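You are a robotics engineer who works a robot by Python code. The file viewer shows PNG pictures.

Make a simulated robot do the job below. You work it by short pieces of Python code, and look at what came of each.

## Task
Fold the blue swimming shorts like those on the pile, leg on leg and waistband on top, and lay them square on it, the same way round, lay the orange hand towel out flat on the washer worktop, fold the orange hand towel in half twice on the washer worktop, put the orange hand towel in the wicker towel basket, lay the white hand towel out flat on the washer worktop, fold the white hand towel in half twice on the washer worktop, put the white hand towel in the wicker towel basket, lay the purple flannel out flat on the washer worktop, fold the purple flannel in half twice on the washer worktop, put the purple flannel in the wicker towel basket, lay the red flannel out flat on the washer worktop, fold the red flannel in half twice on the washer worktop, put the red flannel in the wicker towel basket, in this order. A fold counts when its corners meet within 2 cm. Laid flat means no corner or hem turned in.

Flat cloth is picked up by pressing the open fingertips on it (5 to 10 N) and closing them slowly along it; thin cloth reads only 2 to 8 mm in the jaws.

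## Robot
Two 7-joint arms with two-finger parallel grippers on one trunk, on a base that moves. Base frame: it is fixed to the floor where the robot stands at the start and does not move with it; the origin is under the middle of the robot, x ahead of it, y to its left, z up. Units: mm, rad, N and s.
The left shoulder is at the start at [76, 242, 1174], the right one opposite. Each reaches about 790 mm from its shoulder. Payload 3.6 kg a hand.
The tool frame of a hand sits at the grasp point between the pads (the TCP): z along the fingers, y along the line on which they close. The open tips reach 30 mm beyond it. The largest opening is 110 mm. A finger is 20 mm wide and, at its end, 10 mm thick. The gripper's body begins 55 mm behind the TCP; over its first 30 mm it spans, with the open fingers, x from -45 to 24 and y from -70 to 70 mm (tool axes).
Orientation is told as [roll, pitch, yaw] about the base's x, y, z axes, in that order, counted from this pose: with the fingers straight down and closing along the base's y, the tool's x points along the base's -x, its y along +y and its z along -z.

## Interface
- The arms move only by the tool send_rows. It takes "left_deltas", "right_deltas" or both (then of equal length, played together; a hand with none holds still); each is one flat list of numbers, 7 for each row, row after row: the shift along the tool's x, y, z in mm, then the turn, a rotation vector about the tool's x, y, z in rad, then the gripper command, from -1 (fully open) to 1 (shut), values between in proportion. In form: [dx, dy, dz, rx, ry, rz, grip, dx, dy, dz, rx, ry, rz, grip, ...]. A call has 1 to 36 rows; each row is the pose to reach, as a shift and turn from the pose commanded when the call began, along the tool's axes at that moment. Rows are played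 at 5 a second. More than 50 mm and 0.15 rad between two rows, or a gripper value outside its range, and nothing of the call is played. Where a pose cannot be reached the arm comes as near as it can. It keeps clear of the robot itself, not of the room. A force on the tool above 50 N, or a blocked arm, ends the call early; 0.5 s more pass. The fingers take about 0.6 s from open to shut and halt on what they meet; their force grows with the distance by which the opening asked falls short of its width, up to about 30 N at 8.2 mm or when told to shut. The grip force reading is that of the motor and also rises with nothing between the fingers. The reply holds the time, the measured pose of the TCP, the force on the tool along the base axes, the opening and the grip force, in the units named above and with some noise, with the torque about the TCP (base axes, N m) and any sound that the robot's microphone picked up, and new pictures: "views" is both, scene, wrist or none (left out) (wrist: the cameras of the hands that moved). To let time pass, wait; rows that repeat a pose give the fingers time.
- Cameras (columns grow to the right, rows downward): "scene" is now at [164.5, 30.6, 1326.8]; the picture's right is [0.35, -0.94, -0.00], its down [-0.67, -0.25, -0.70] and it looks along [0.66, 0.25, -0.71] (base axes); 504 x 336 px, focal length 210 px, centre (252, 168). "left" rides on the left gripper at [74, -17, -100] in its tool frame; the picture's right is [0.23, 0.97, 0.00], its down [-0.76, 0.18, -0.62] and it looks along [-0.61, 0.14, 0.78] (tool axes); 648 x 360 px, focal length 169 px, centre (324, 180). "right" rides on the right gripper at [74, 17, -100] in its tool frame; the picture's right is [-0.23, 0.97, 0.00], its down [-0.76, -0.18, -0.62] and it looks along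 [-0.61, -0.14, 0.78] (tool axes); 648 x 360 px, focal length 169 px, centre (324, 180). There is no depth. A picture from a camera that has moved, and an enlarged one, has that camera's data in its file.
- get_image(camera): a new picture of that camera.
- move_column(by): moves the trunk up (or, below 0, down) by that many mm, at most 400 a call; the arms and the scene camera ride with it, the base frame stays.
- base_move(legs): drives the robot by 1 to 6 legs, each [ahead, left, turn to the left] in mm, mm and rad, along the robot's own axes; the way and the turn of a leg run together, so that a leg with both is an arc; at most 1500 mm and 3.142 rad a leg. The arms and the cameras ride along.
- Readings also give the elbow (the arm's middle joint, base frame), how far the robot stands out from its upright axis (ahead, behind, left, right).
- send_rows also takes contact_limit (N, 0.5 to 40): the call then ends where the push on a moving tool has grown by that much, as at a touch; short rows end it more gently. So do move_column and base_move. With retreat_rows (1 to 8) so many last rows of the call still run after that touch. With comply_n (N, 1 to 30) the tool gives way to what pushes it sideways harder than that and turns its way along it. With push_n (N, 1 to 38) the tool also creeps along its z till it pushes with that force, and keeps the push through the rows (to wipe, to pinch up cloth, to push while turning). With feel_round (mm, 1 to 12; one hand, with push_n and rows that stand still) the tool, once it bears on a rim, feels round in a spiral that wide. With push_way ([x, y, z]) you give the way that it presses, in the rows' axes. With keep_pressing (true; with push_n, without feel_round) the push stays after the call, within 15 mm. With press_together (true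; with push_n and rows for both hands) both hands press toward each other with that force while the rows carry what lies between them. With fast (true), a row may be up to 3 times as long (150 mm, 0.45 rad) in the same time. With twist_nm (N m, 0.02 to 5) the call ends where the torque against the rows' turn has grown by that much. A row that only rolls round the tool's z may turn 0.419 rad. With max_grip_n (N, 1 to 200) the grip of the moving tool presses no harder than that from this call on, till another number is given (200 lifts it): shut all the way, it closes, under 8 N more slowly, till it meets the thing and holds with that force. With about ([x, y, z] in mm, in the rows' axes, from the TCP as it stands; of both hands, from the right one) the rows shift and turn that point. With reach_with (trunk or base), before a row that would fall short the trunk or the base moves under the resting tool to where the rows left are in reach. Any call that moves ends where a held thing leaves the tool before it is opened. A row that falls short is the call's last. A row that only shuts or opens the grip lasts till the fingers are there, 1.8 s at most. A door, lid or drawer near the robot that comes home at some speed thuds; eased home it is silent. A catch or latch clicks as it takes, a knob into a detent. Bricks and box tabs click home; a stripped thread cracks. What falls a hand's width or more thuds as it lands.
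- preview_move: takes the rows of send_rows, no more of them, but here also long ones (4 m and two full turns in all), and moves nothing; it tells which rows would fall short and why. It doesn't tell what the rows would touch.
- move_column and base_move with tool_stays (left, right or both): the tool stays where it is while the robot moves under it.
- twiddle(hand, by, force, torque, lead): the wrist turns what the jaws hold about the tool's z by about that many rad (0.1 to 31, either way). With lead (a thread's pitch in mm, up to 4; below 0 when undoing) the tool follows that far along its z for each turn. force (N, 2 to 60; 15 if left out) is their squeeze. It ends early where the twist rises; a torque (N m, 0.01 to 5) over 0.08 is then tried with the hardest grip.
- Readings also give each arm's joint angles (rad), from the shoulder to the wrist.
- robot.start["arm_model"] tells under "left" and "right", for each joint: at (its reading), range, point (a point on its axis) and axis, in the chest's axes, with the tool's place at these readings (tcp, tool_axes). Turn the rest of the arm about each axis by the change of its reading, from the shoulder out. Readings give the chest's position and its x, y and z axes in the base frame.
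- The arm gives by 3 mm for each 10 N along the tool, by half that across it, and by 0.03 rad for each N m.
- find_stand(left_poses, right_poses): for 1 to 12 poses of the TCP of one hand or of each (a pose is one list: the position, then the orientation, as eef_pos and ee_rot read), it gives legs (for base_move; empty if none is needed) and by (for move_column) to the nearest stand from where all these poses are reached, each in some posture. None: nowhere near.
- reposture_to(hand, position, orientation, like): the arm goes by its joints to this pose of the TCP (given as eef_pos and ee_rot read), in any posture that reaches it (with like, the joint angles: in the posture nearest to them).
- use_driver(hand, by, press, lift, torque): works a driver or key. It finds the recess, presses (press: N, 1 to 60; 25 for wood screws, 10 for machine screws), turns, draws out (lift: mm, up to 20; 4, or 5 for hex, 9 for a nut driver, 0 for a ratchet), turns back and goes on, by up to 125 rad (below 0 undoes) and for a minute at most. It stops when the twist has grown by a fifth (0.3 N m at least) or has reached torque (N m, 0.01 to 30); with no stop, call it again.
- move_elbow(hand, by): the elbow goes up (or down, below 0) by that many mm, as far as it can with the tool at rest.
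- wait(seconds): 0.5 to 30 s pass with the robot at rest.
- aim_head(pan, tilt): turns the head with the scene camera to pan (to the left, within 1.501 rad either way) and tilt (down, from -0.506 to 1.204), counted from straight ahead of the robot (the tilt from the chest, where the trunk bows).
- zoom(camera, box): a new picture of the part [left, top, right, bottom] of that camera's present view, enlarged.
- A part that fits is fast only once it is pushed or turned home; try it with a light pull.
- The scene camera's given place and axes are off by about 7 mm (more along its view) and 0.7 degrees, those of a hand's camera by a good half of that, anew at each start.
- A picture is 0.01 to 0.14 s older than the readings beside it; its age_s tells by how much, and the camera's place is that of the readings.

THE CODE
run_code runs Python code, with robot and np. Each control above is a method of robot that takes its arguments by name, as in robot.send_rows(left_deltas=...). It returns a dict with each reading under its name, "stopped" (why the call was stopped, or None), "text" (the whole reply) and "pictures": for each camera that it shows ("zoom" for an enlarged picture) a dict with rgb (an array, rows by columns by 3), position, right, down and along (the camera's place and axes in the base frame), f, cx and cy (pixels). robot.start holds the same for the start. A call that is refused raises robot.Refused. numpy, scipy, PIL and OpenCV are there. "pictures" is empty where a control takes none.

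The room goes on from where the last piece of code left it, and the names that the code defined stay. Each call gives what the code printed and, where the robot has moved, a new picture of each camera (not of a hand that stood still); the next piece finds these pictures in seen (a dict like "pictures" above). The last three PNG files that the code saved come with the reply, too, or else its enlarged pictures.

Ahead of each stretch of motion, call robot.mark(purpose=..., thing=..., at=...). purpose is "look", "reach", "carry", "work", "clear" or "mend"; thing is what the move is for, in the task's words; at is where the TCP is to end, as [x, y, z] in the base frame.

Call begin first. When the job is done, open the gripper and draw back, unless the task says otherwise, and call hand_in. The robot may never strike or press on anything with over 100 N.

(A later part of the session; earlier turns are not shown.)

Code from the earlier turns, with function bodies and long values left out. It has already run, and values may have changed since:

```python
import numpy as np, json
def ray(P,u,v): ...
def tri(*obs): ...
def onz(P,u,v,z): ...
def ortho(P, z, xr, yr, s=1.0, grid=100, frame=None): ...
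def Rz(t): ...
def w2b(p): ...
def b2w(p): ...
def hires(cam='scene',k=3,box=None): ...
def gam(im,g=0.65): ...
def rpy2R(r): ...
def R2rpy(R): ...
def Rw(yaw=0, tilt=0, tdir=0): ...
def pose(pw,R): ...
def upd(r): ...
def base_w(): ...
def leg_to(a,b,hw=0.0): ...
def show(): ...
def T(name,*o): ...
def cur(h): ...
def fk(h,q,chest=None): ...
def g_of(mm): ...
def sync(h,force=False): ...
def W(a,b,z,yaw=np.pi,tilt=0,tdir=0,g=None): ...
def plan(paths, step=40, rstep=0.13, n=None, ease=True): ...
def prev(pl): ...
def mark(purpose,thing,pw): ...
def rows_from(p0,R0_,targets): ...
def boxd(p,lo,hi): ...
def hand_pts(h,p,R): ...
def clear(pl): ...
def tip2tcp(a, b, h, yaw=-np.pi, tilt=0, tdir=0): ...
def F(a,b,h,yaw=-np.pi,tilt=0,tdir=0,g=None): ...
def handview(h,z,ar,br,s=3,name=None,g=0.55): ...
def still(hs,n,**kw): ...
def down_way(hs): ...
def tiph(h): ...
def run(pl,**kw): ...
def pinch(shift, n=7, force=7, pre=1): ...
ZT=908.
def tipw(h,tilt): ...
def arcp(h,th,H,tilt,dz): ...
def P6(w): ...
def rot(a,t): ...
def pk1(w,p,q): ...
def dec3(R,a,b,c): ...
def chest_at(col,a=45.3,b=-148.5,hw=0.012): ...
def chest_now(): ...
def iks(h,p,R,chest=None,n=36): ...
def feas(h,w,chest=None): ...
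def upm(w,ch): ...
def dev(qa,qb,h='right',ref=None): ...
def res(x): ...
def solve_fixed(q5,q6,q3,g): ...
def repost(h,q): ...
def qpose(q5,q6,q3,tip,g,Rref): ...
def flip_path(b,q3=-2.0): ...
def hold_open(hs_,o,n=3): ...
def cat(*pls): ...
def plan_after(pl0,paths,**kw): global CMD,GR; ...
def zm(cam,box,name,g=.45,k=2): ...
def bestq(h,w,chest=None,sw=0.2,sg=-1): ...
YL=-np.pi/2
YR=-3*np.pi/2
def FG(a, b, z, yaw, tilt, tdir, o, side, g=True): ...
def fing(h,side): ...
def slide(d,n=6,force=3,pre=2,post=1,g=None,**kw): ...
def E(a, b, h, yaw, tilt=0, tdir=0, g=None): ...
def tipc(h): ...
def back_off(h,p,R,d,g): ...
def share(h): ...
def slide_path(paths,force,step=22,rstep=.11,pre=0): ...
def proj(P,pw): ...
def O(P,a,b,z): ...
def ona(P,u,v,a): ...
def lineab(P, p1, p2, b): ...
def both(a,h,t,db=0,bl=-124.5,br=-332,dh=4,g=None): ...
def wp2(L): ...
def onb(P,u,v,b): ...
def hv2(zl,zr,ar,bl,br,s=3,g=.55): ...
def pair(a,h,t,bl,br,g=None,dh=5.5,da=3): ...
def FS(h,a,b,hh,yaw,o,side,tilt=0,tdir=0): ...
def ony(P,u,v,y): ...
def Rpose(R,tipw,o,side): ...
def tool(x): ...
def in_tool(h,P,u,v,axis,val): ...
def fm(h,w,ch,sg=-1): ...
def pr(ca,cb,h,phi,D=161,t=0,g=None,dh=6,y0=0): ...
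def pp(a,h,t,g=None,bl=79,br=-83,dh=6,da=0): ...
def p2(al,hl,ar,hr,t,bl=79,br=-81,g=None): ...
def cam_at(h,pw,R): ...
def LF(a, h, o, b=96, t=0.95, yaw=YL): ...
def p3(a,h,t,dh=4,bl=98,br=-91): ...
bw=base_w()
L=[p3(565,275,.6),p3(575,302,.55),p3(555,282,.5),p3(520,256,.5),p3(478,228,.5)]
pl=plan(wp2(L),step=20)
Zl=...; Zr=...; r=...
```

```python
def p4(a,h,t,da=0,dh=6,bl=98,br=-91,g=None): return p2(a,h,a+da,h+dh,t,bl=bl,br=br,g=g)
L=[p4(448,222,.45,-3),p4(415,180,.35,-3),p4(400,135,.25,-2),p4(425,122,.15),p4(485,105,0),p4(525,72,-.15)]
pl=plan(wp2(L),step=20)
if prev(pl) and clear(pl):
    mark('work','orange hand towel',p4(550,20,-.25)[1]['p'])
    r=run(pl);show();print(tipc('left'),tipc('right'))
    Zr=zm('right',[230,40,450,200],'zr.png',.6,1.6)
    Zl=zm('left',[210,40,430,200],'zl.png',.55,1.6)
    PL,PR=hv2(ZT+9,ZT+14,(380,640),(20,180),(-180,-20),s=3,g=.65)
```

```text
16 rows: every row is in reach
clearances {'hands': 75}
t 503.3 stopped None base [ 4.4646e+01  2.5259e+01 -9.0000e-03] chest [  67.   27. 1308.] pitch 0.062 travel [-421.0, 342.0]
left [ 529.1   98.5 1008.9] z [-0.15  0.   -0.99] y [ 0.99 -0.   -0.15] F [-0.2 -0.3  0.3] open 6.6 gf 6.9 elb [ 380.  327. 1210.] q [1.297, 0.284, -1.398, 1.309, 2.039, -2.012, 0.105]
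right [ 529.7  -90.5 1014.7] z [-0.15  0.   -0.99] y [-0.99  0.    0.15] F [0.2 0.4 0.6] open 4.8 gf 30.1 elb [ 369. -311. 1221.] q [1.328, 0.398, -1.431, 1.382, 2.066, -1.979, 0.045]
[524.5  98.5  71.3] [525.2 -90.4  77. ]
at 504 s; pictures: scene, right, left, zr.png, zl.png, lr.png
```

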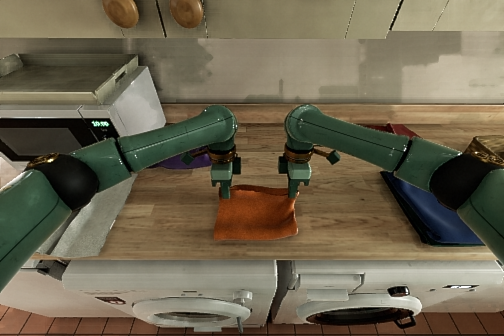

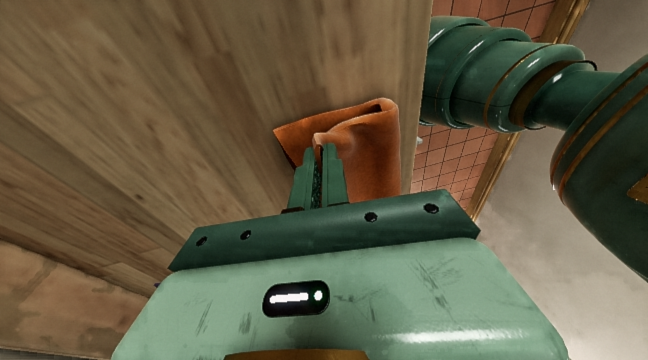

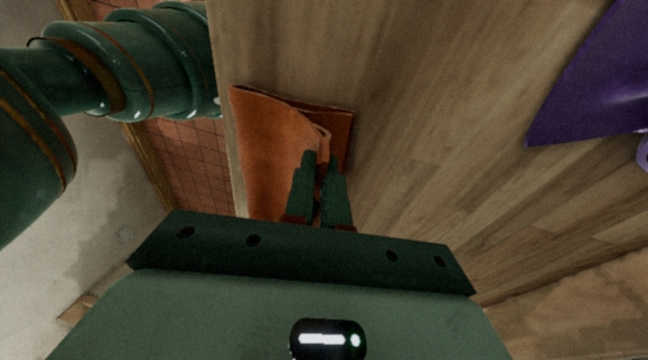

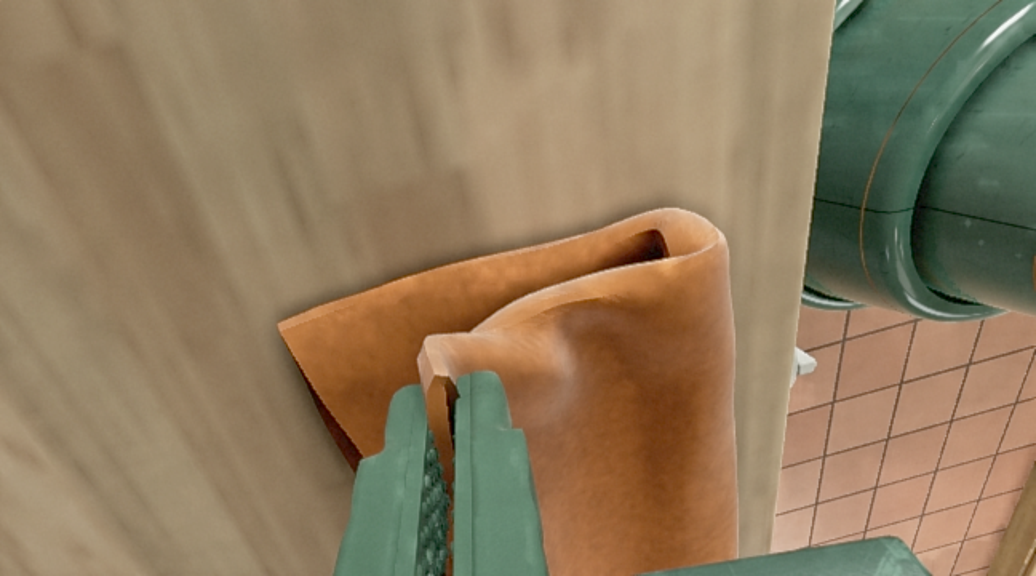

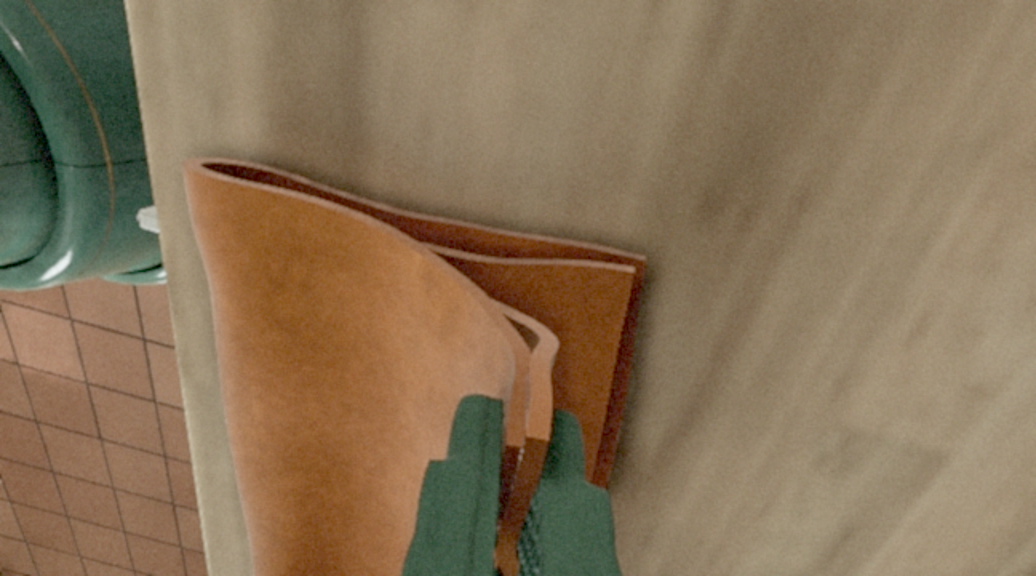

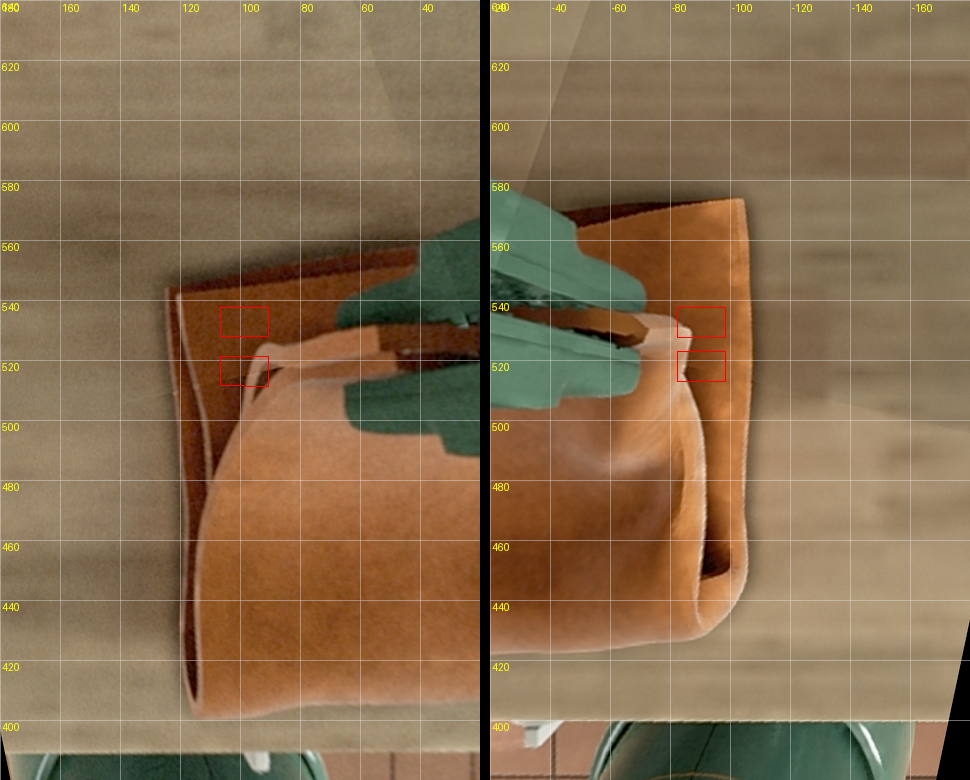

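```python
Zs=zm('scene',[195,165,315,245],'zs.png',.7,2.)
```

```text
at 504 s; pictures: zs.png
```

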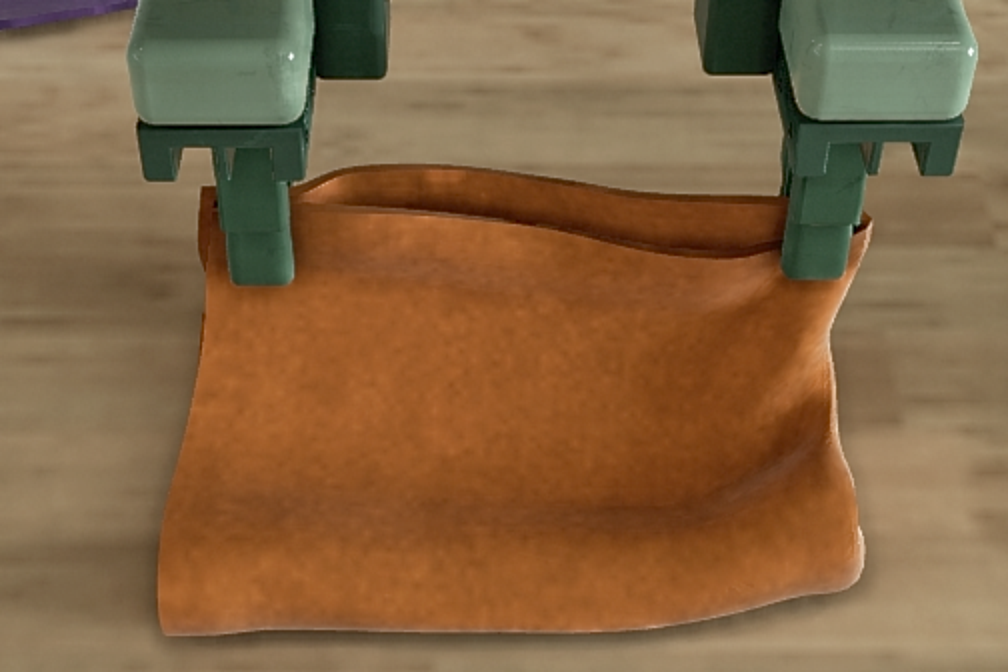

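```python
def TT(n,*o):
    x,res=tri(*o);x=b2w(x)-[0,0,ZT];print(n,x.round(1),res);return x
TT('fold L',(Zs,164,634),(Zl,186,168))
TT('held L near layer',(Zs,211,200),(Zl,515,446))
TT('held L far layer',(Zs,202,187),(Zl,538,438))
TT('finger L near tip outer',(Zs,232,286),(Zl,465,397))
TT('fold R',(Zs,855,585),(Zr,726,240))
TT('held R',(Zs,868,217),(Zr,441,376))
TT('finger R near tip outer',(Zs,842,279),(Zr,492,373))
print(tipc('left'),tipc('right'))
```

```text
fold L [414.4 120.6  30.1] [1.5 1.5]
held L near layer [523.6 110.3 106.2] [0.1 0.1]
held L far layer [527.6 113.6 107.4] [0.3 0.3]
finger L near tip outer [508.5 104.   81.2] [0.9 0.9]
fold R [432.4 -94.8  23.4] [0.7 0.7]
held R [ 529.2 -106.    87. ] [1.4 1.4]
finger R near tip outer [516.2 -96.8  71.8] [0.1 0.1]
[524.5  98.5  71.3] [525.2 -90.4  77. ]
at 504 s; pictures: none, as the robot has not moved
```

```python
def p5(l,r,t,y=0,g=None): return E(*l,YL+y,t,y,g),E(*r,YR+y,t,y,g)
L=[p5((480,100,105),(500,-88,100),-.05),p5((438,103,118),(475,-83,112),0,.05),p5((468,105,98),(505,-82,98),-.1,.08),p5((503,105,62),(538,-82,66),-.2,.1),p5((517,105,32),(549,-83,38),-.25,.1)]
pl=plan(wp2(L),step=18)
d=[np.linalg.norm((A[0]+30*A[1][:,2])-(B[0]+30*B[1][:,2])).round(1) for A,B in zip(pl['left'],pl['right'])];print(np.array(d))
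if prev(pl) and clear(pl):
    r=run(pl);show();print(tipc('left'),tipc('right'))
    Zr=zm('right',[230,60,430,200],'zr.png',.6,1.6)
    Zl=zm('left',[210,60,410,200],'zl.png',.55,1.6)
    Zs=zm('scene',[195,170,315,250],'zs.png',.7,2.)
```

```text
[189.  189.  189.  189.1 189.3 189.6 189.8 190.3 190.6 190.5 190.3 190.3
 190.5 190.7 190.8]
15 rows: every row is in reach
clearances {'hands': 75}
t 507.0 stopped None base [ 4.4646e+01  2.5259e+01 -9.0000e-03] chest [  66.   27. 1308.] pitch 0.061 travel [-421.0, 342.0]
left [523.7 105.9 968.7] z [-0.25 -0.02 -0.97] y [ 0.96  0.09 -0.25] F [ 0.4 -0.5  0.5] open 6.7 gf 7.2 elb [ 374.  318. 1191.] q [1.229, 0.26, -1.4, 1.178, 2.049, -1.977, 0.079]
right [556.2 -82.  974.3] z [-0.25 -0.02 -0.97] y [-0.96 -0.09  0.25] F [0.6 0.6 1.1] open 4.8 gf 29.7 elb [ 377. -254. 1205.] q [1.281, 0.211, -1.419, 0.984, 2.066, -2.011, -0.244]
[516.1 105.3  31.7] [548.8 -82.7  37.2]
at 507 s; pictures: scene, right, left, zr.png, zl.png, zs.png
```

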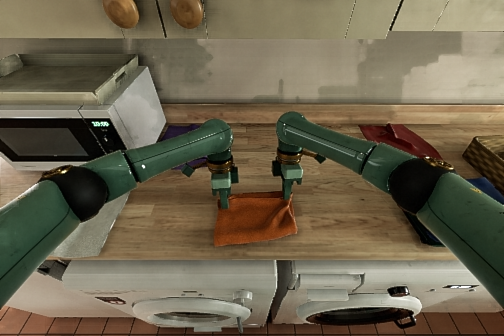

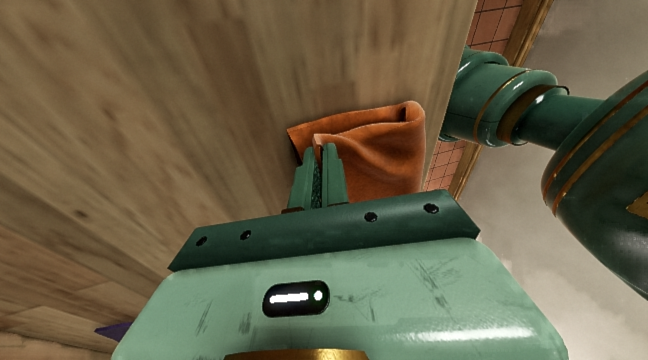

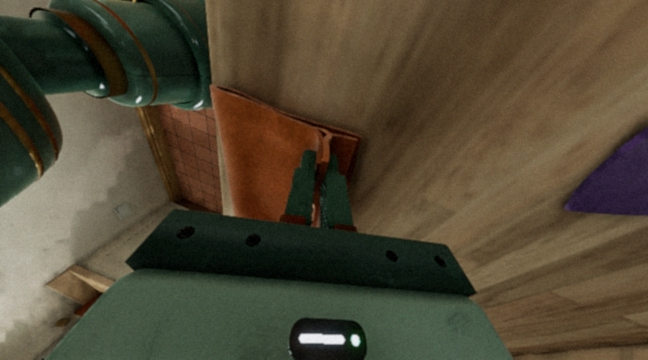

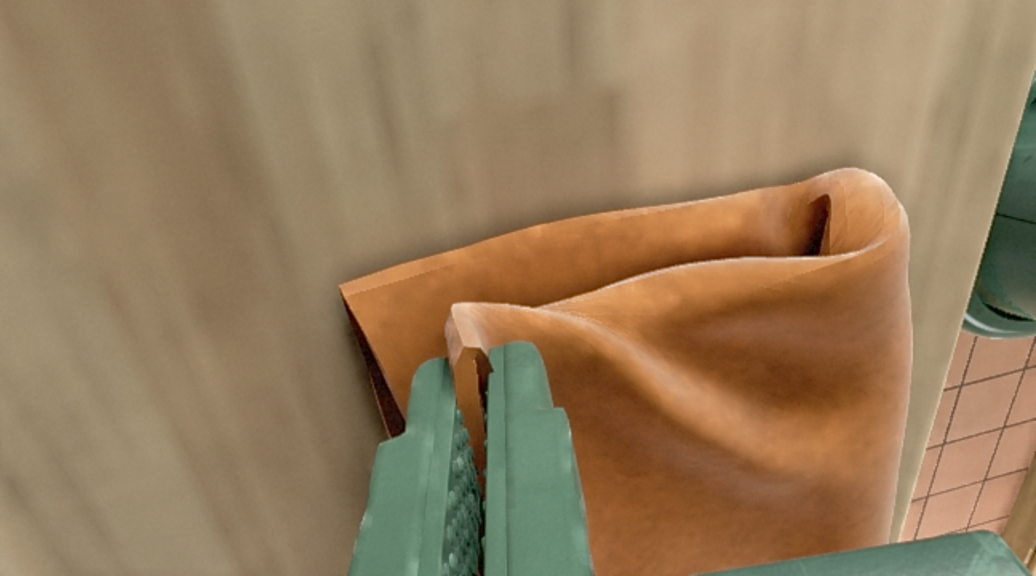

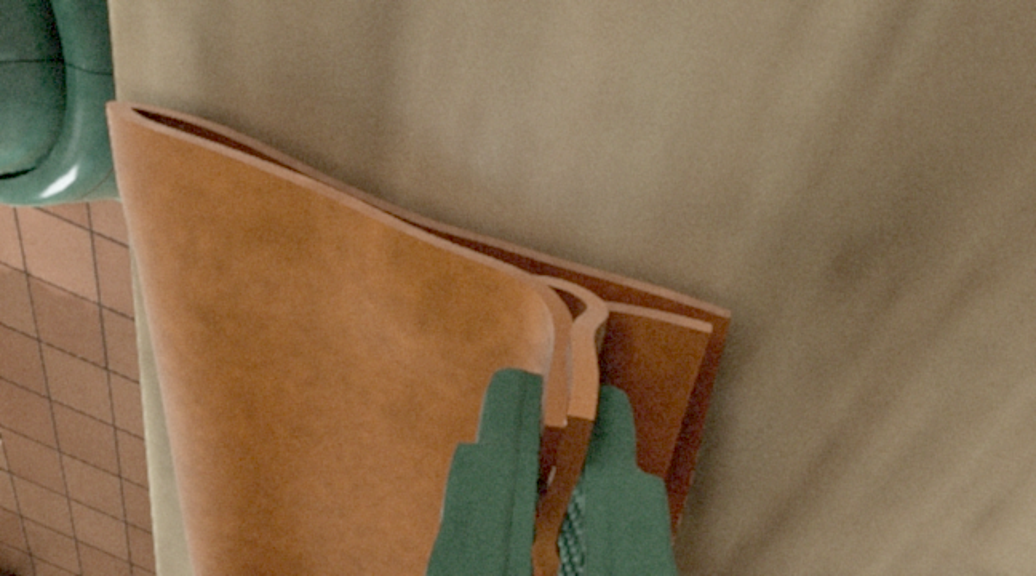

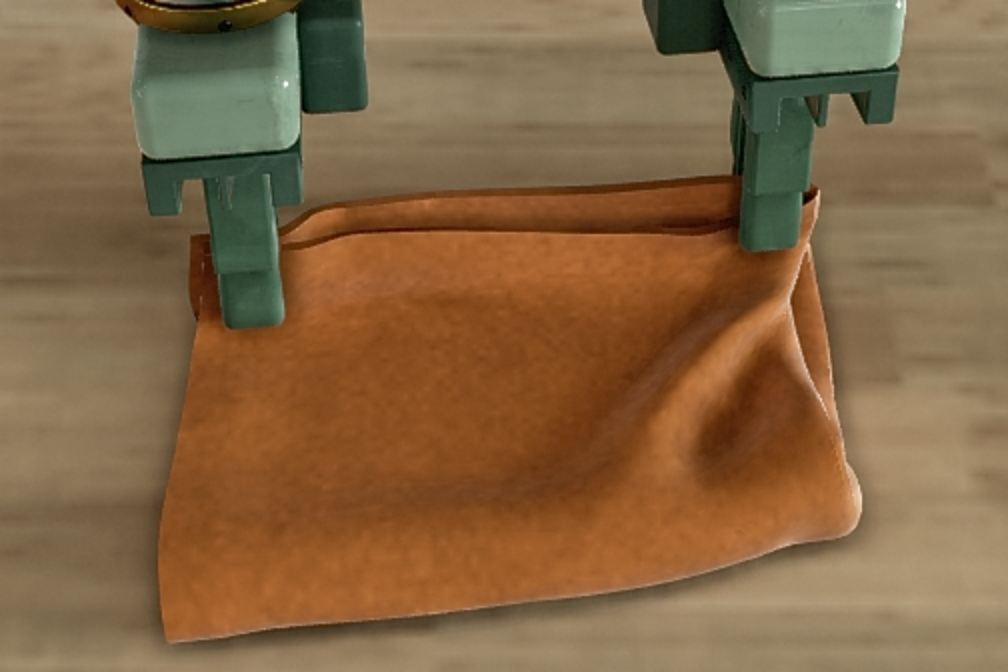

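```python
print('L1',b2w(onz(Zl,730,314,ZT+8)).round(1),'L2',b2w(onz(Zl,711,327,ZT+14)).round(1),'R',b2w(onz(Zr,341,290,ZT+12)).round(1))
TT('fold L',(Zs,167,642),(Zl,109,106))
TT('held L far layer',(Zs,191,237),(Zl,582,418))
TT('finger L near tip outer',(Zs,227,328),(Zl,494,371))
TT('held R',(Zs,817,189),(Zr,470,347))
TT('finger R near tip outer',(Zs,796,248),(Zr,532,342))
TT('fold R',(Zs,855,528),(Zr,905,215))
print([onb(Zl,u,v,119)-[0,0,ZT] for u,v in [(582,418),(585,380),(600,315),(575,290),(540,278),(400,215)]])
```

```text
L1 [540.6 125.  916. ] L2 [537.6 122.8 922. ] R [ 575.8 -102.9  920. ]
fold L [401.6 119.6  23.4] [1.2 1.2]
held L far layer [521.4 121.2  67.1] [0. 0.]
finger L near tip outer [500.7 109.3  44.1] [0.4 0.4]
held R [555.2 -97.9  46.8] [1. 1.]
finger R near tip outer [539.5 -89.8  33.3] [0.6 0.6]
fold R [439.7 -95.3  20.4] [1.8 1.8]
[array([521.2, 119. ,  63.4]), array([518.6, 119. ,  51.2]), array([514.8, 119. ,  22.7]), array([507.2, 119. ,  15.8]), array([499.3, 119. ,  17.4]), array([465.6, 119. ,  16.3])]
at 507 s; pictures: none, as the robot has not moved
```

```python
y=.1
def NF(a,b,h,t,o,yaw):
    # pose from the NEAR fingertip (pad edge)
    return E(a+o/2*np.cos(t)*np.cos(y),b+o/2*np.cos(t)*np.sin(y),h+o/2*np.sin(t),yaw+y,t,y,o)
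pl=plan(wp2([p5((519,106,16),(552,-84,23),-.25,y)]),n=3)
pl=plan_after(pl,{'left':[NF(516,106,17,-.1,26,YL),NF(516,106,17,.1,56,YL)],'right':[NF(549,-84,24,-.1,26,YR),NF(549,-84,24,.1,56,YR)]},n=5,ease=False)
pl=plan_after(pl,{'left':[NF(514,108,45,.1,56,YL),NF(505,112,75,.1,56,YL)],'right':[NF(547,-86,52,.1,56,YR),NF(535,-90,82,.1,56,YR)]},step=22)
if prev(pl) and clear(pl):
    mark('clear','orange hand towel',NF(535,-90,82,.1,56,YR)['p'])
    r=run(pl);show();print(tipc('left'),tipc('right'))
    Zr=zm('right',[230,50,450,200],'zr.png',.6,1.6)
    Zl=zm('left',[200,50,420,200],'zl.png',.55,1.6)
    Zs=zm('scene',[195,170,315,250],'zs.png',.7,2.)
```

```text
13 rows: every row is in reach
clearances {'hands': 78}
t 510.1 stopped None base [ 4.4646e+01  2.5259e+01 -9.0000e-03] chest [  66.   27. 1308.] pitch 0.061 travel [-421.0, 342.0]
left [ 529.6  115.1 1015.3] z [ 0.1   0.01 -1.  ] y [0.99 0.09 0.1 ] F [ 0.  -0.2 -0.1] open 56.1 gf 0.1 elb [ 369.  366. 1210.] q [1.285, 0.415, -1.419, 1.592, 1.763, -1.883, 0.281]
right [ 559.4  -87.2 1023. ] z [ 0.1   0.01 -0.99] y [-0.99 -0.09 -0.1 ] F [0.4 0.2 0.4] open 56.2 gf 0.0 elb [ 366. -321. 1220.] q [1.318, 0.429, -1.41, 1.484, 1.778, -1.822, -0.066]
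[532.6 115.3  77.4] [562.4 -86.8  85.2]
at 510 s; pictures: scene, right, left, zr.png, zl.png, zs.png
```

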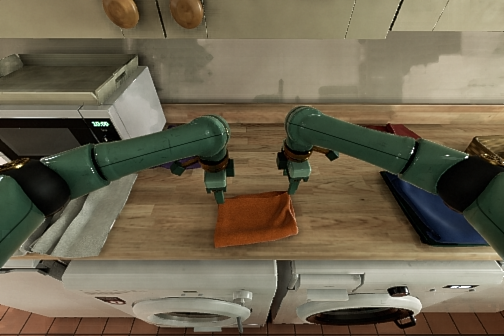

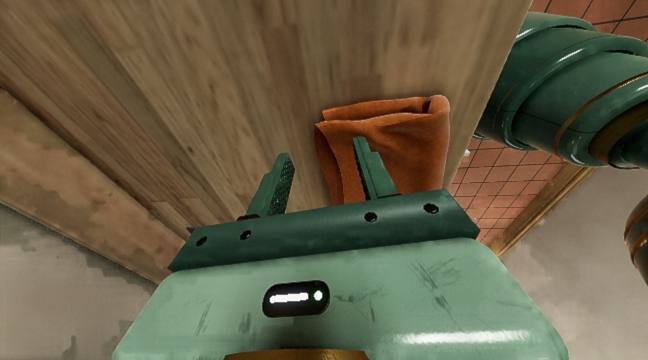

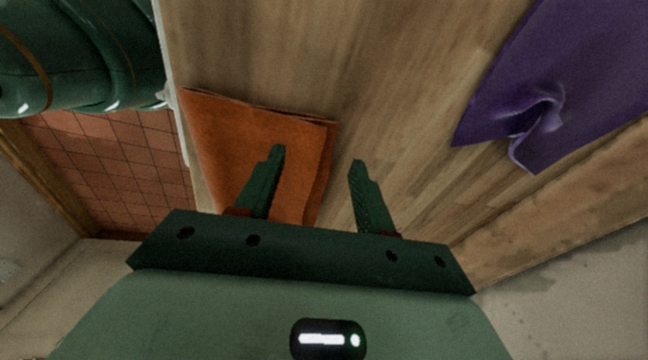

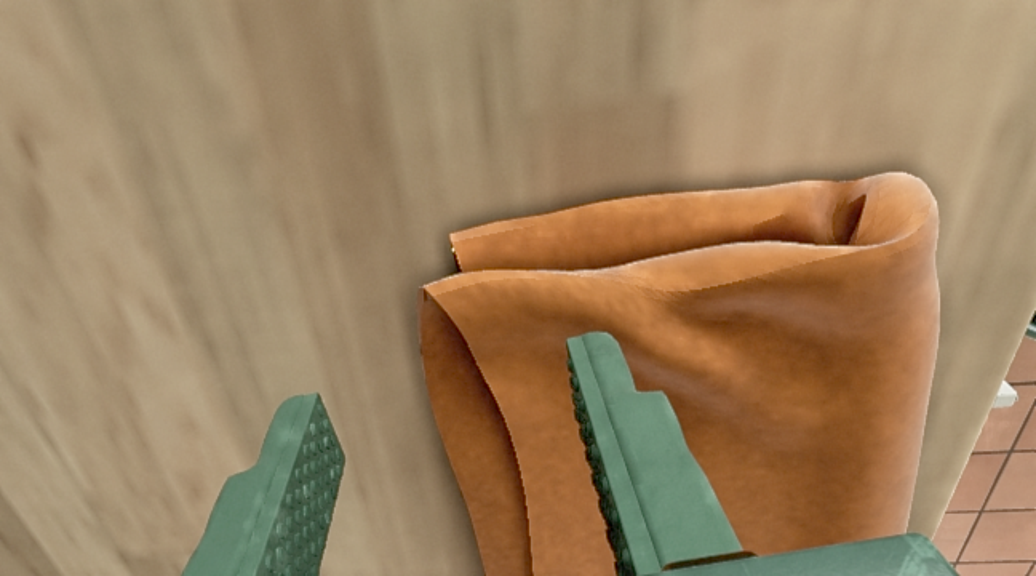

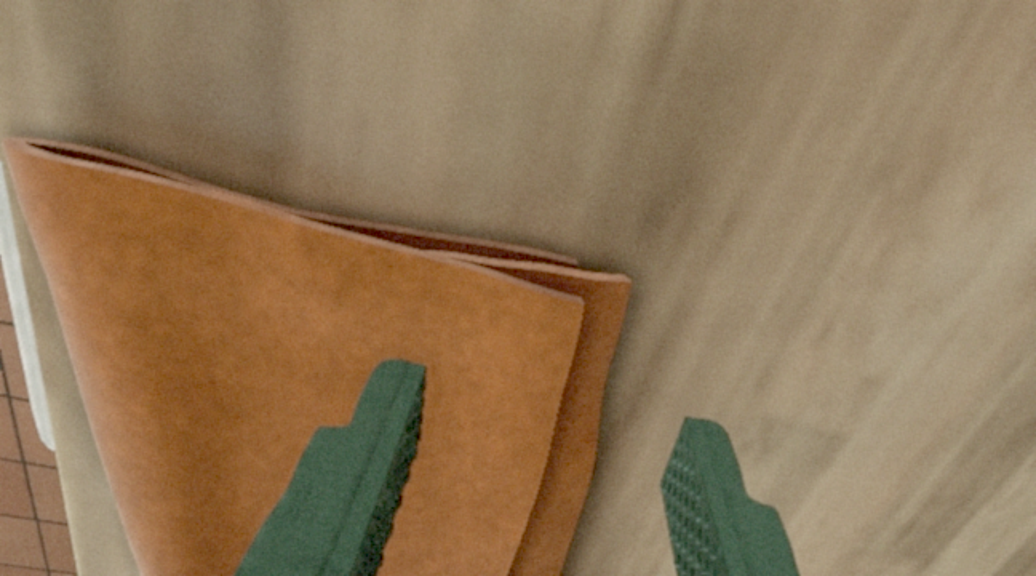

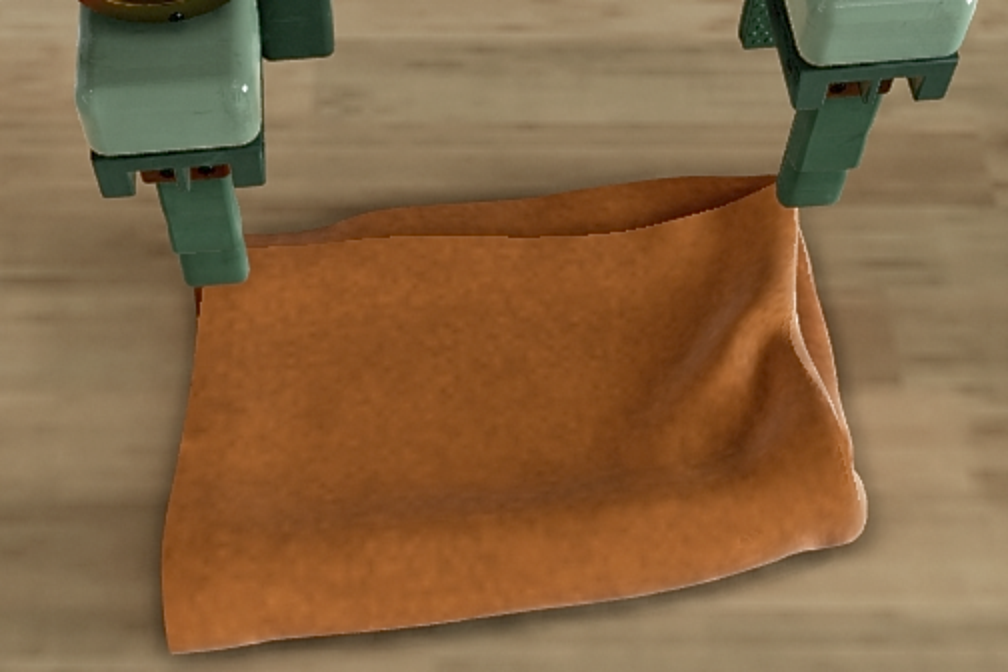

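```python
print('L1',b2w(onz(Zl,577,262,ZT+8)).round(1),'L3',b2w(onz(Zl,629,279,ZT+16)).round(1),'L4',b2w(onz(Zl,582,299,ZT+21)).round(1))
print('R bottom',b2w(onz(Zr,451,237,ZT+12)).round(1),'R top',[b2w(onz(Zr,423,289,ZT+z)).round(1) for z in (20,28,36)])
Zl2=zm('left',[285,100,365,145],'zl.png',.5,1.7)
Zr2=zm('right',[290,90,370,135],'zr.png',.6,1.7)
Zs2=zm('scene',[265,178,310,208],'zs.png',.7,2.)
```

```text
L1 [538.3 124.  916. ] L3 [553.1 126.1 924. ] L4 [540.4 118.2 929. ]
R bottom [ 570.6 -101.9  920. ] R top [array([580.2, -89.8, 928. ]), array([578.6, -92.9, 936. ]), array([576.9, -96. , 944. ])]
at 510 s; pictures: zl.png, zr.png, zs.png
```

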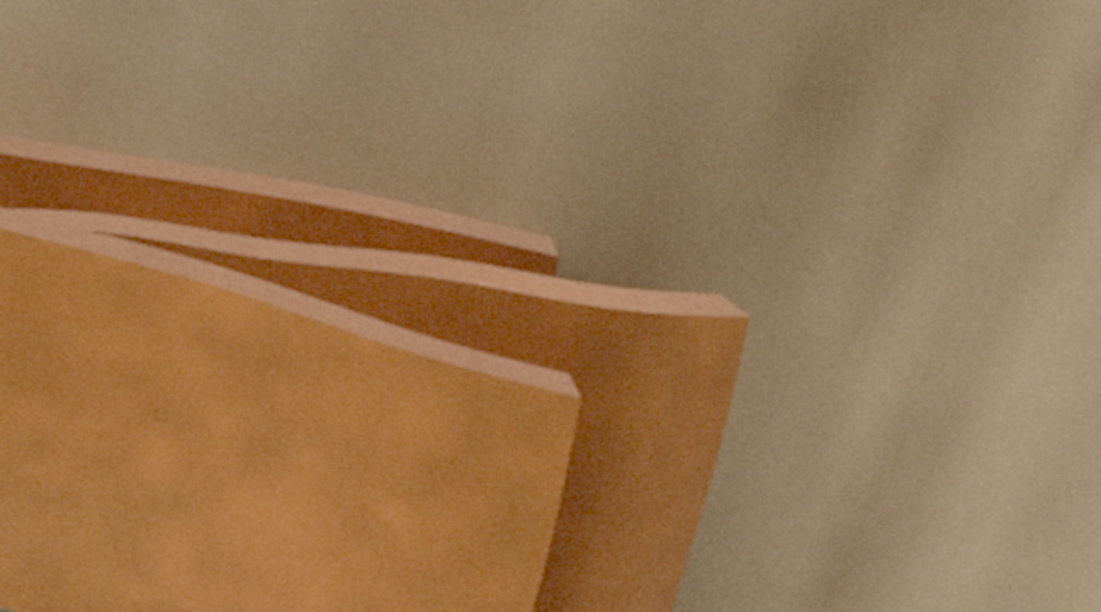

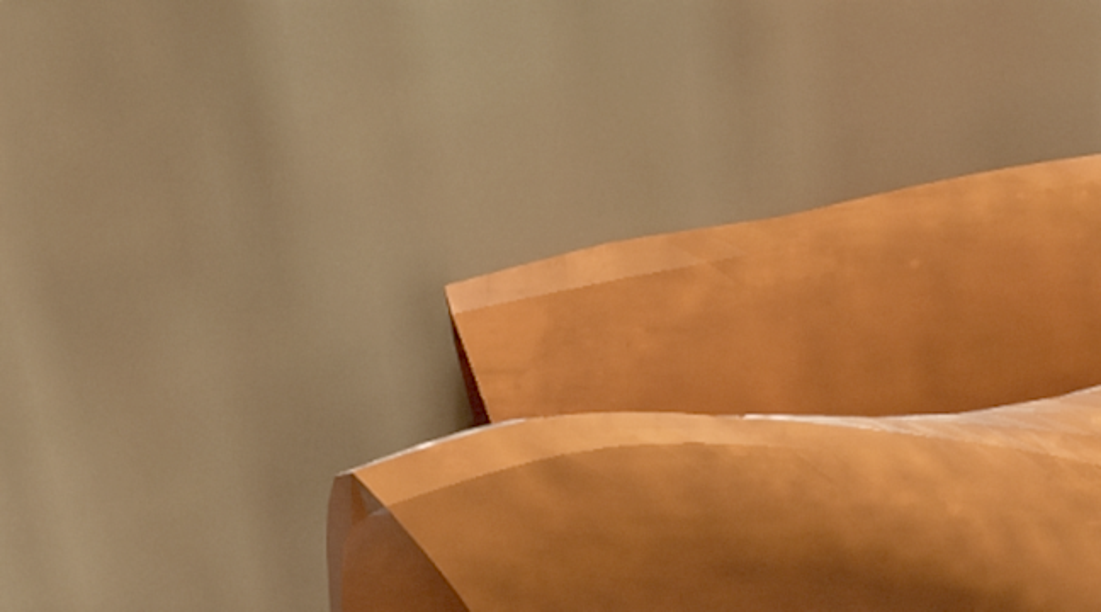

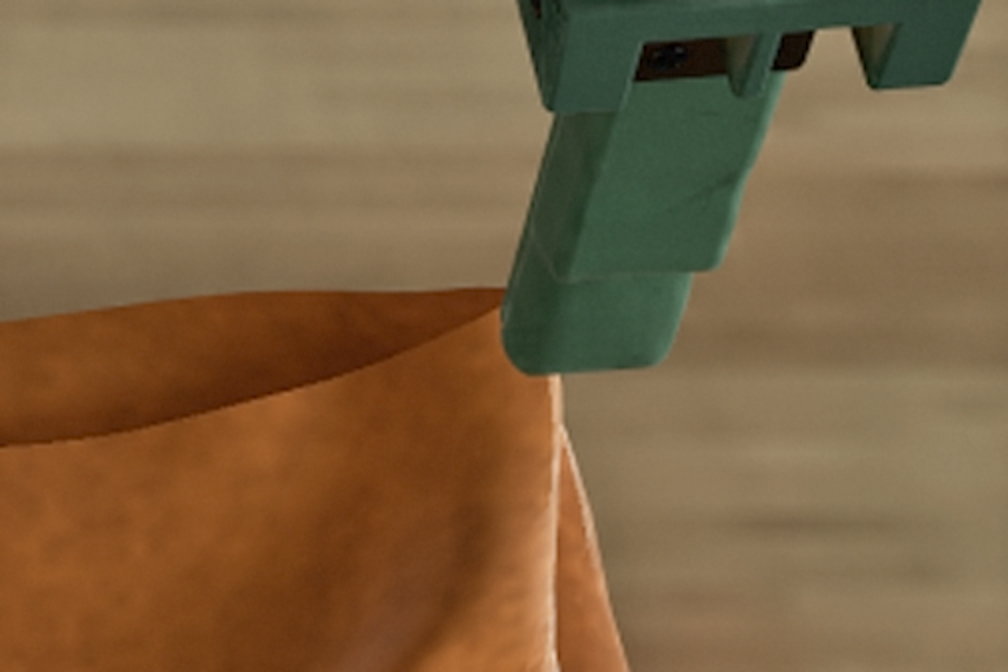

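```python
def FF(a,b,h,t,o,yaw,y=.1):
    # pose from the FAR fingertip (pad edge)
    return E(a-o/2*np.cos(t)*np.cos(y),b-o/2*np.cos(t)*np.sin(y),h-o/2*np.sin(t),yaw+y,t,y,o)
pl=plan({'left':[FF(572,113,35,-.2,84,YL),FF(568,113,6.5,-.3,92,YL)]},step=20)
pl=plan_after(pl,{'left':[FF(544,111,6.5,-.3,92,YL)]},n=5)
if prev(pl) and clear(pl):
    mark('work','orange hand towel',FF(544,111,6.5,-.3,92,YL)['p'])
    r=run(pl);show();print(fing('left',1)-[0,0,ZT],fing('left',-1)-[0,0,ZT])
    Zl=zm('left',[190,70,430,210],'zl.png',.55,1.7)
    Zs=zm('scene',[195,170,315,250],'zs.png',.7,2.)
```

```text
11 rows: every row is in reach
clearances {}
t 512.7 stopped None base [ 4.4646e+01  2.5259e+01 -9.0000e-03] chest [  66.   27. 1308.] pitch 0.061 travel [-421.0, 342.0]
left [508.5 108.1 956.8] z [-0.29 -0.03 -0.96] y [ 0.95  0.09 -0.29] F [ 0.4 -0.4  0.1] open 93.1 gf 0.1 elb [ 370.  324. 1184.] q [1.204, 0.276, -1.417, 1.199, 2.075, -1.97, 0.08]
right [ 559.7  -87.4 1022.8] z [ 0.1   0.01 -0.99] y [-0.99 -0.09 -0.1 ] F [0.6 0.2 0.6] open 56.2 gf 0.0 elb [ 366. -321. 1220.] q [1.318, 0.429, -1.41, 1.482, 1.778, -1.822, -0.066]
[544.1 111.5   6.5] [455.5 103.   33.8]
at 513 s; pictures: scene, left, zl.png, zs.png
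```

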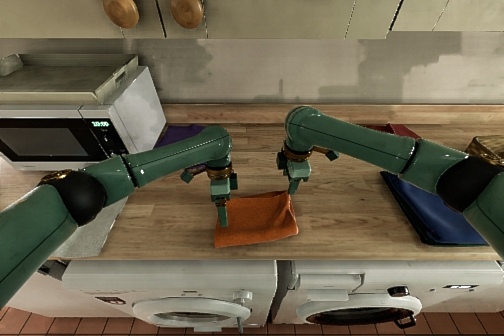

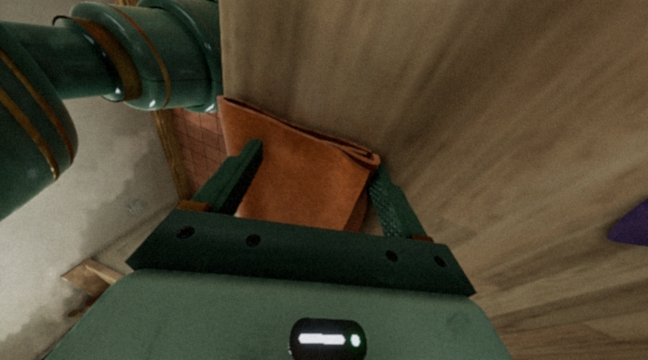

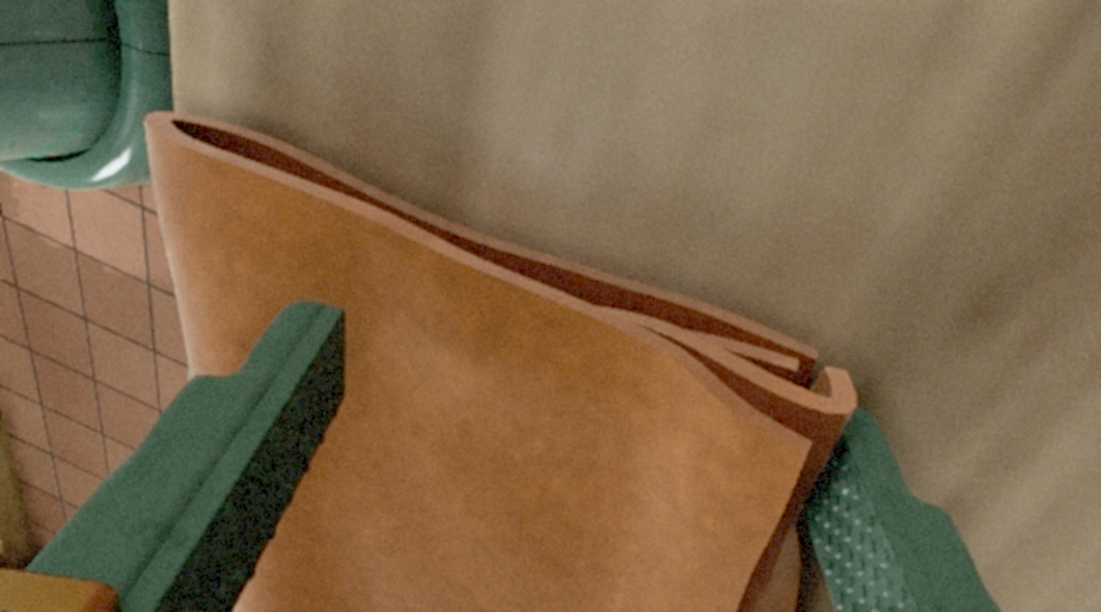

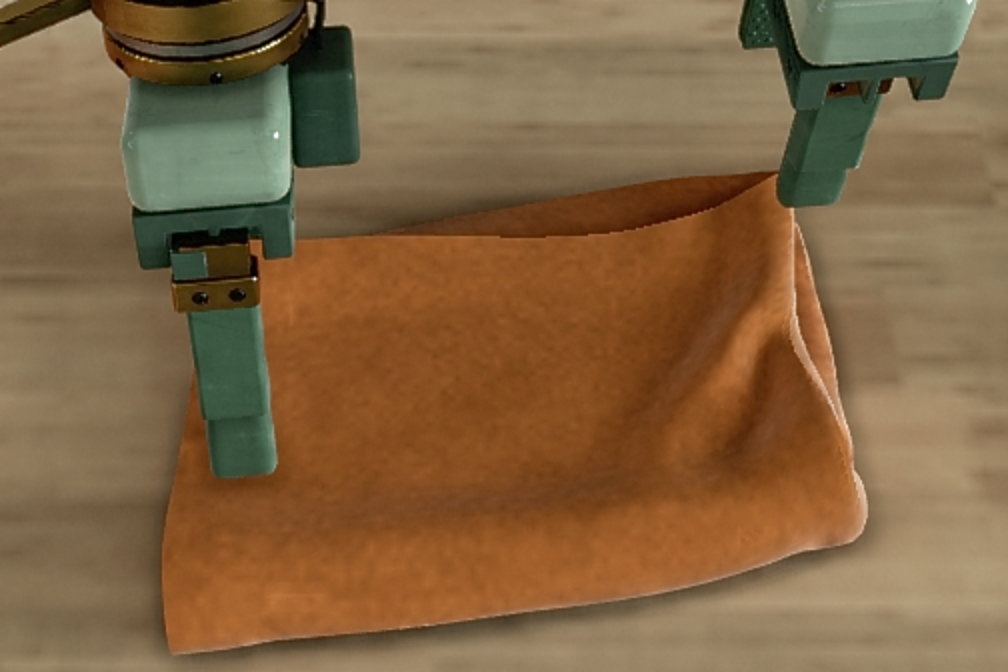

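```python
pl=plan({'left':[FF(552,112,8,-.3,92,YL),FF(560,113,40,-.2,92,YL)],'right':[E(555,-110,100,YR+.1,.1,0),E(535,-150,115,YR+.05,.2,0)]},step=16)
if prev(pl) and clear(pl):
    mark('clear','orange hand towel',FF(560,113,40,-.2,92,YL)['p'])
    r=run(pl)
    Zl=zm('left',[260,90,420,200],'zl.png',.55,1.7)
    Zr=zm('right',[230,60,450,210],'zr.png',.6,1.6)
    Zs=zm('scene',[195,170,315,250],'zs.png',.7,2.)
```

```text
7 rows: every row is in reach
clearances {}
at 515 s; pictures: scene, right, left, zl.png, zr.png, zs.png
```

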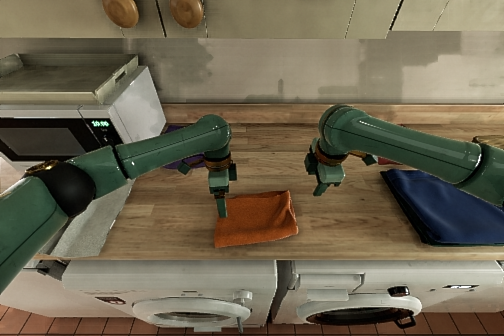

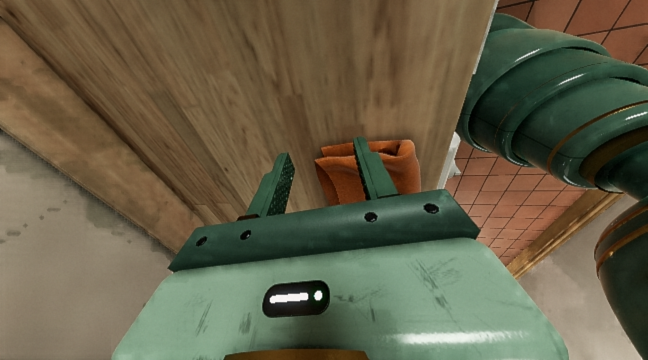

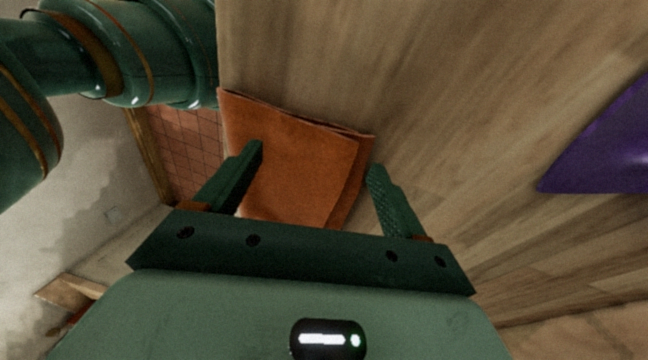

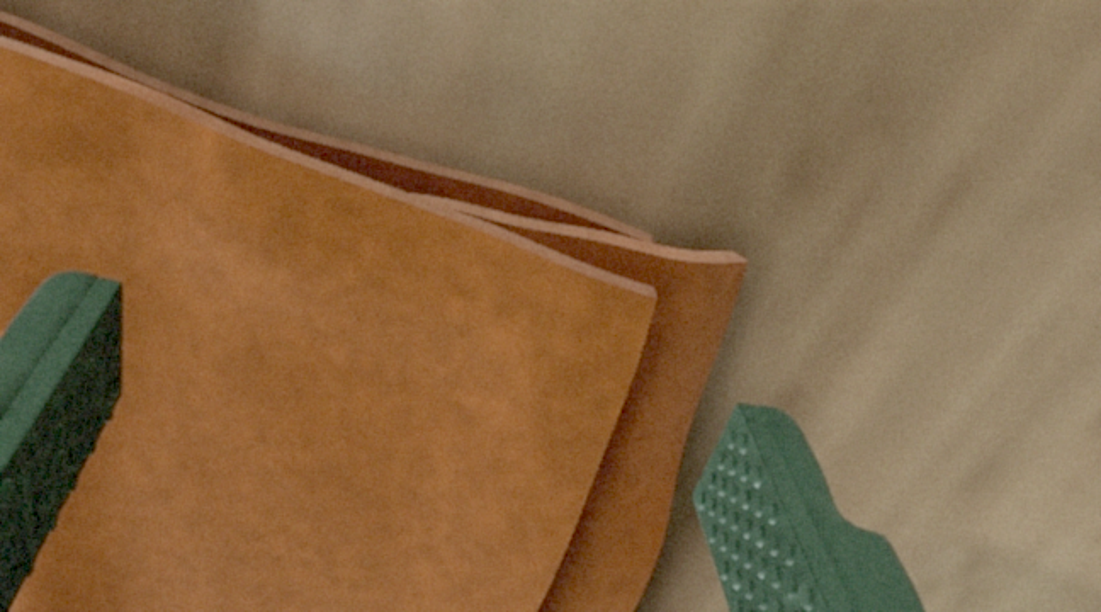

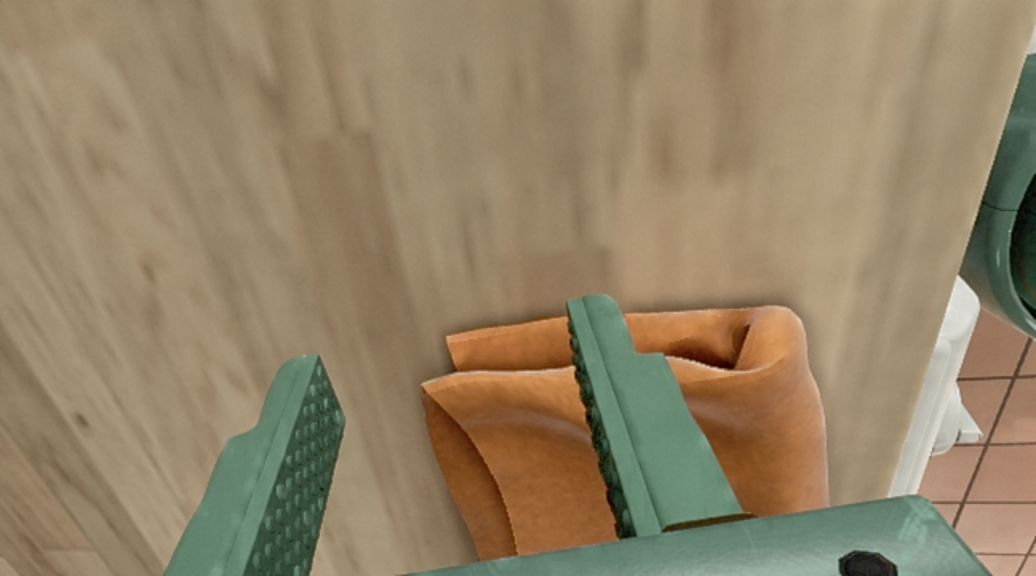

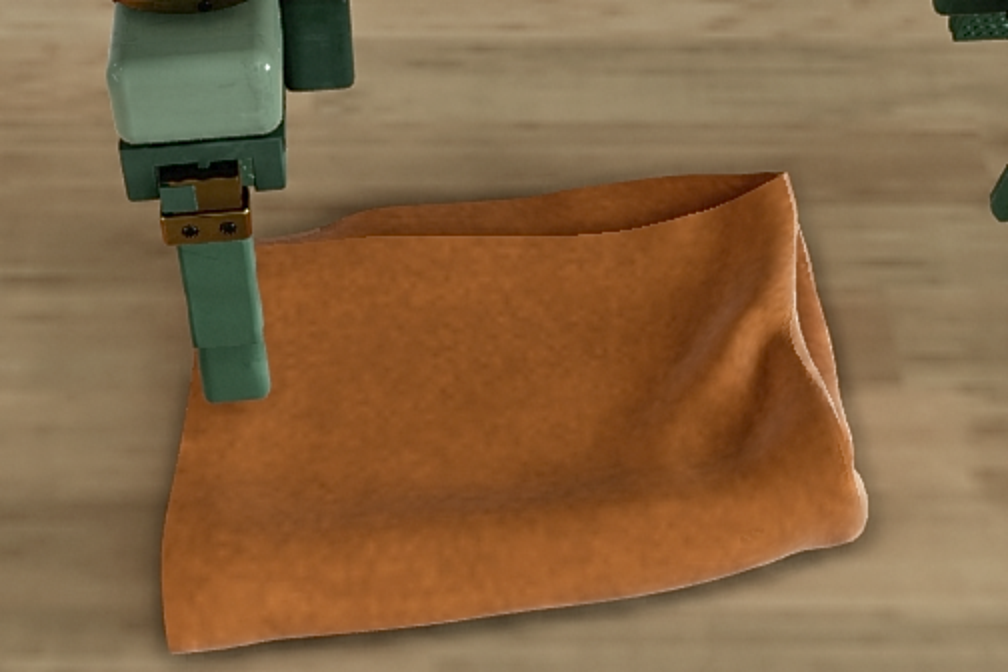

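```python
TT('L3',(Zl,746,263),(Zl2,748,318));TT('L4',(Zl,657,297),(Zl2,580,400));TT('L1',(Zl,653,240),(Zl2,557,256))
for n,uv,z in (('L1',(653,240),9),('L3',(746,263),14),('L3',(746,263),10),('L4',(657,297),20)): print(n,b2w(onz(Zl,*uv,ZT+z)).round(1))
TT('R top',(Zs,785,173),(Zr,422,386));TT('R top b',(Zr2,352,474),(Zr,422,386));TT('R bottom',(Zr2,447,287),(Zr,446,337))
```

```text
L3 [554.5 126.4  14.4] [1.3 1.3]
L4 [543.5 114.3  12.4] [0.9 0.9]
L1 [538.  124.3  11.2] [0.1 0.1]
L1 [538.3 123.4 917. ]
L3 [554.2 127.8 922. ]
L3 [555.1 126.4 918. ]
L4 [542.  118.2 928. ]
R top [578.6 -90.7  27.6] [0.7 0.7]
R top b [576.  -96.5  37.1] [0.5 0.5]
R bottom [ 571.  -101.7    9.1] [0.1 0.1]
at 515 s; pictures: none, as the robot has not moved
```

```python
print([b2w(onz(Zs,u,v,ZT+14)).round() for u,v in [(170,653),(280,641),(400,625),(600,600)]])
mark('work','orange hand towel',NF(420,88,15,.12,92,YL)['p'])
pl=plan({'left':[NF(450,95,48,0,92,YL),NF(434,90,30,.12,92,YL),NF(433,90,15,.12,92,YL)]},step=16)
pl=plan_after(pl,{'left':[NF(419,88.5,15,.12,92,YL)]},n=5)
if prev(pl) and clear(pl):
    r=run(pl);show();print(fing('left',1)-[0,0,ZT],fing('left',-1)-[0,0,ZT])
    Zl=zm('left',[200,60,440,200],'zl.png',.55,1.7)
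    Zs=zm('scene',[195,175,315,255],'zs.png',.7,2.)
```

```text
[array([401., 121., 922.]), array([405.,  87., 922.]), array([410.,  50., 922.]), array([418., -14., 922.])]
11 rows: every row is in reach
clearances {}
t 517.7 stopped None base [ 4.4646e+01  2.5259e+01 -9.0000e-03] chest [  66.   27. 1308.] pitch 0.061 travel [-421.0, 342.0]
left [460.4  92.6 959. ] z [ 0.12  0.01 -0.99] y [0.99 0.1  0.12] F [ 1.5 -0.4  2.2] open 92.8 gf 0.0 elb [ 352.  366. 1171.] q [1.152, 0.417, -1.504, 1.78, 1.58, -1.845, 0.478]
right [ 529.4 -149.8 1052.1] z [ 0.2  -0.   -0.98] y [-0.98 -0.05 -0.2 ] F [0.7 0.3 0.6] open 56.2 gf 0.0 elb [ 333. -391. 1232.] q [1.319, 0.682, -1.379, 1.805, 1.745, -1.85, 0.052]
[509.8  97.5  26.7] [418.   88.6  15.7]
at 518 s; pictures: scene, left, zl.png, zs.png
```

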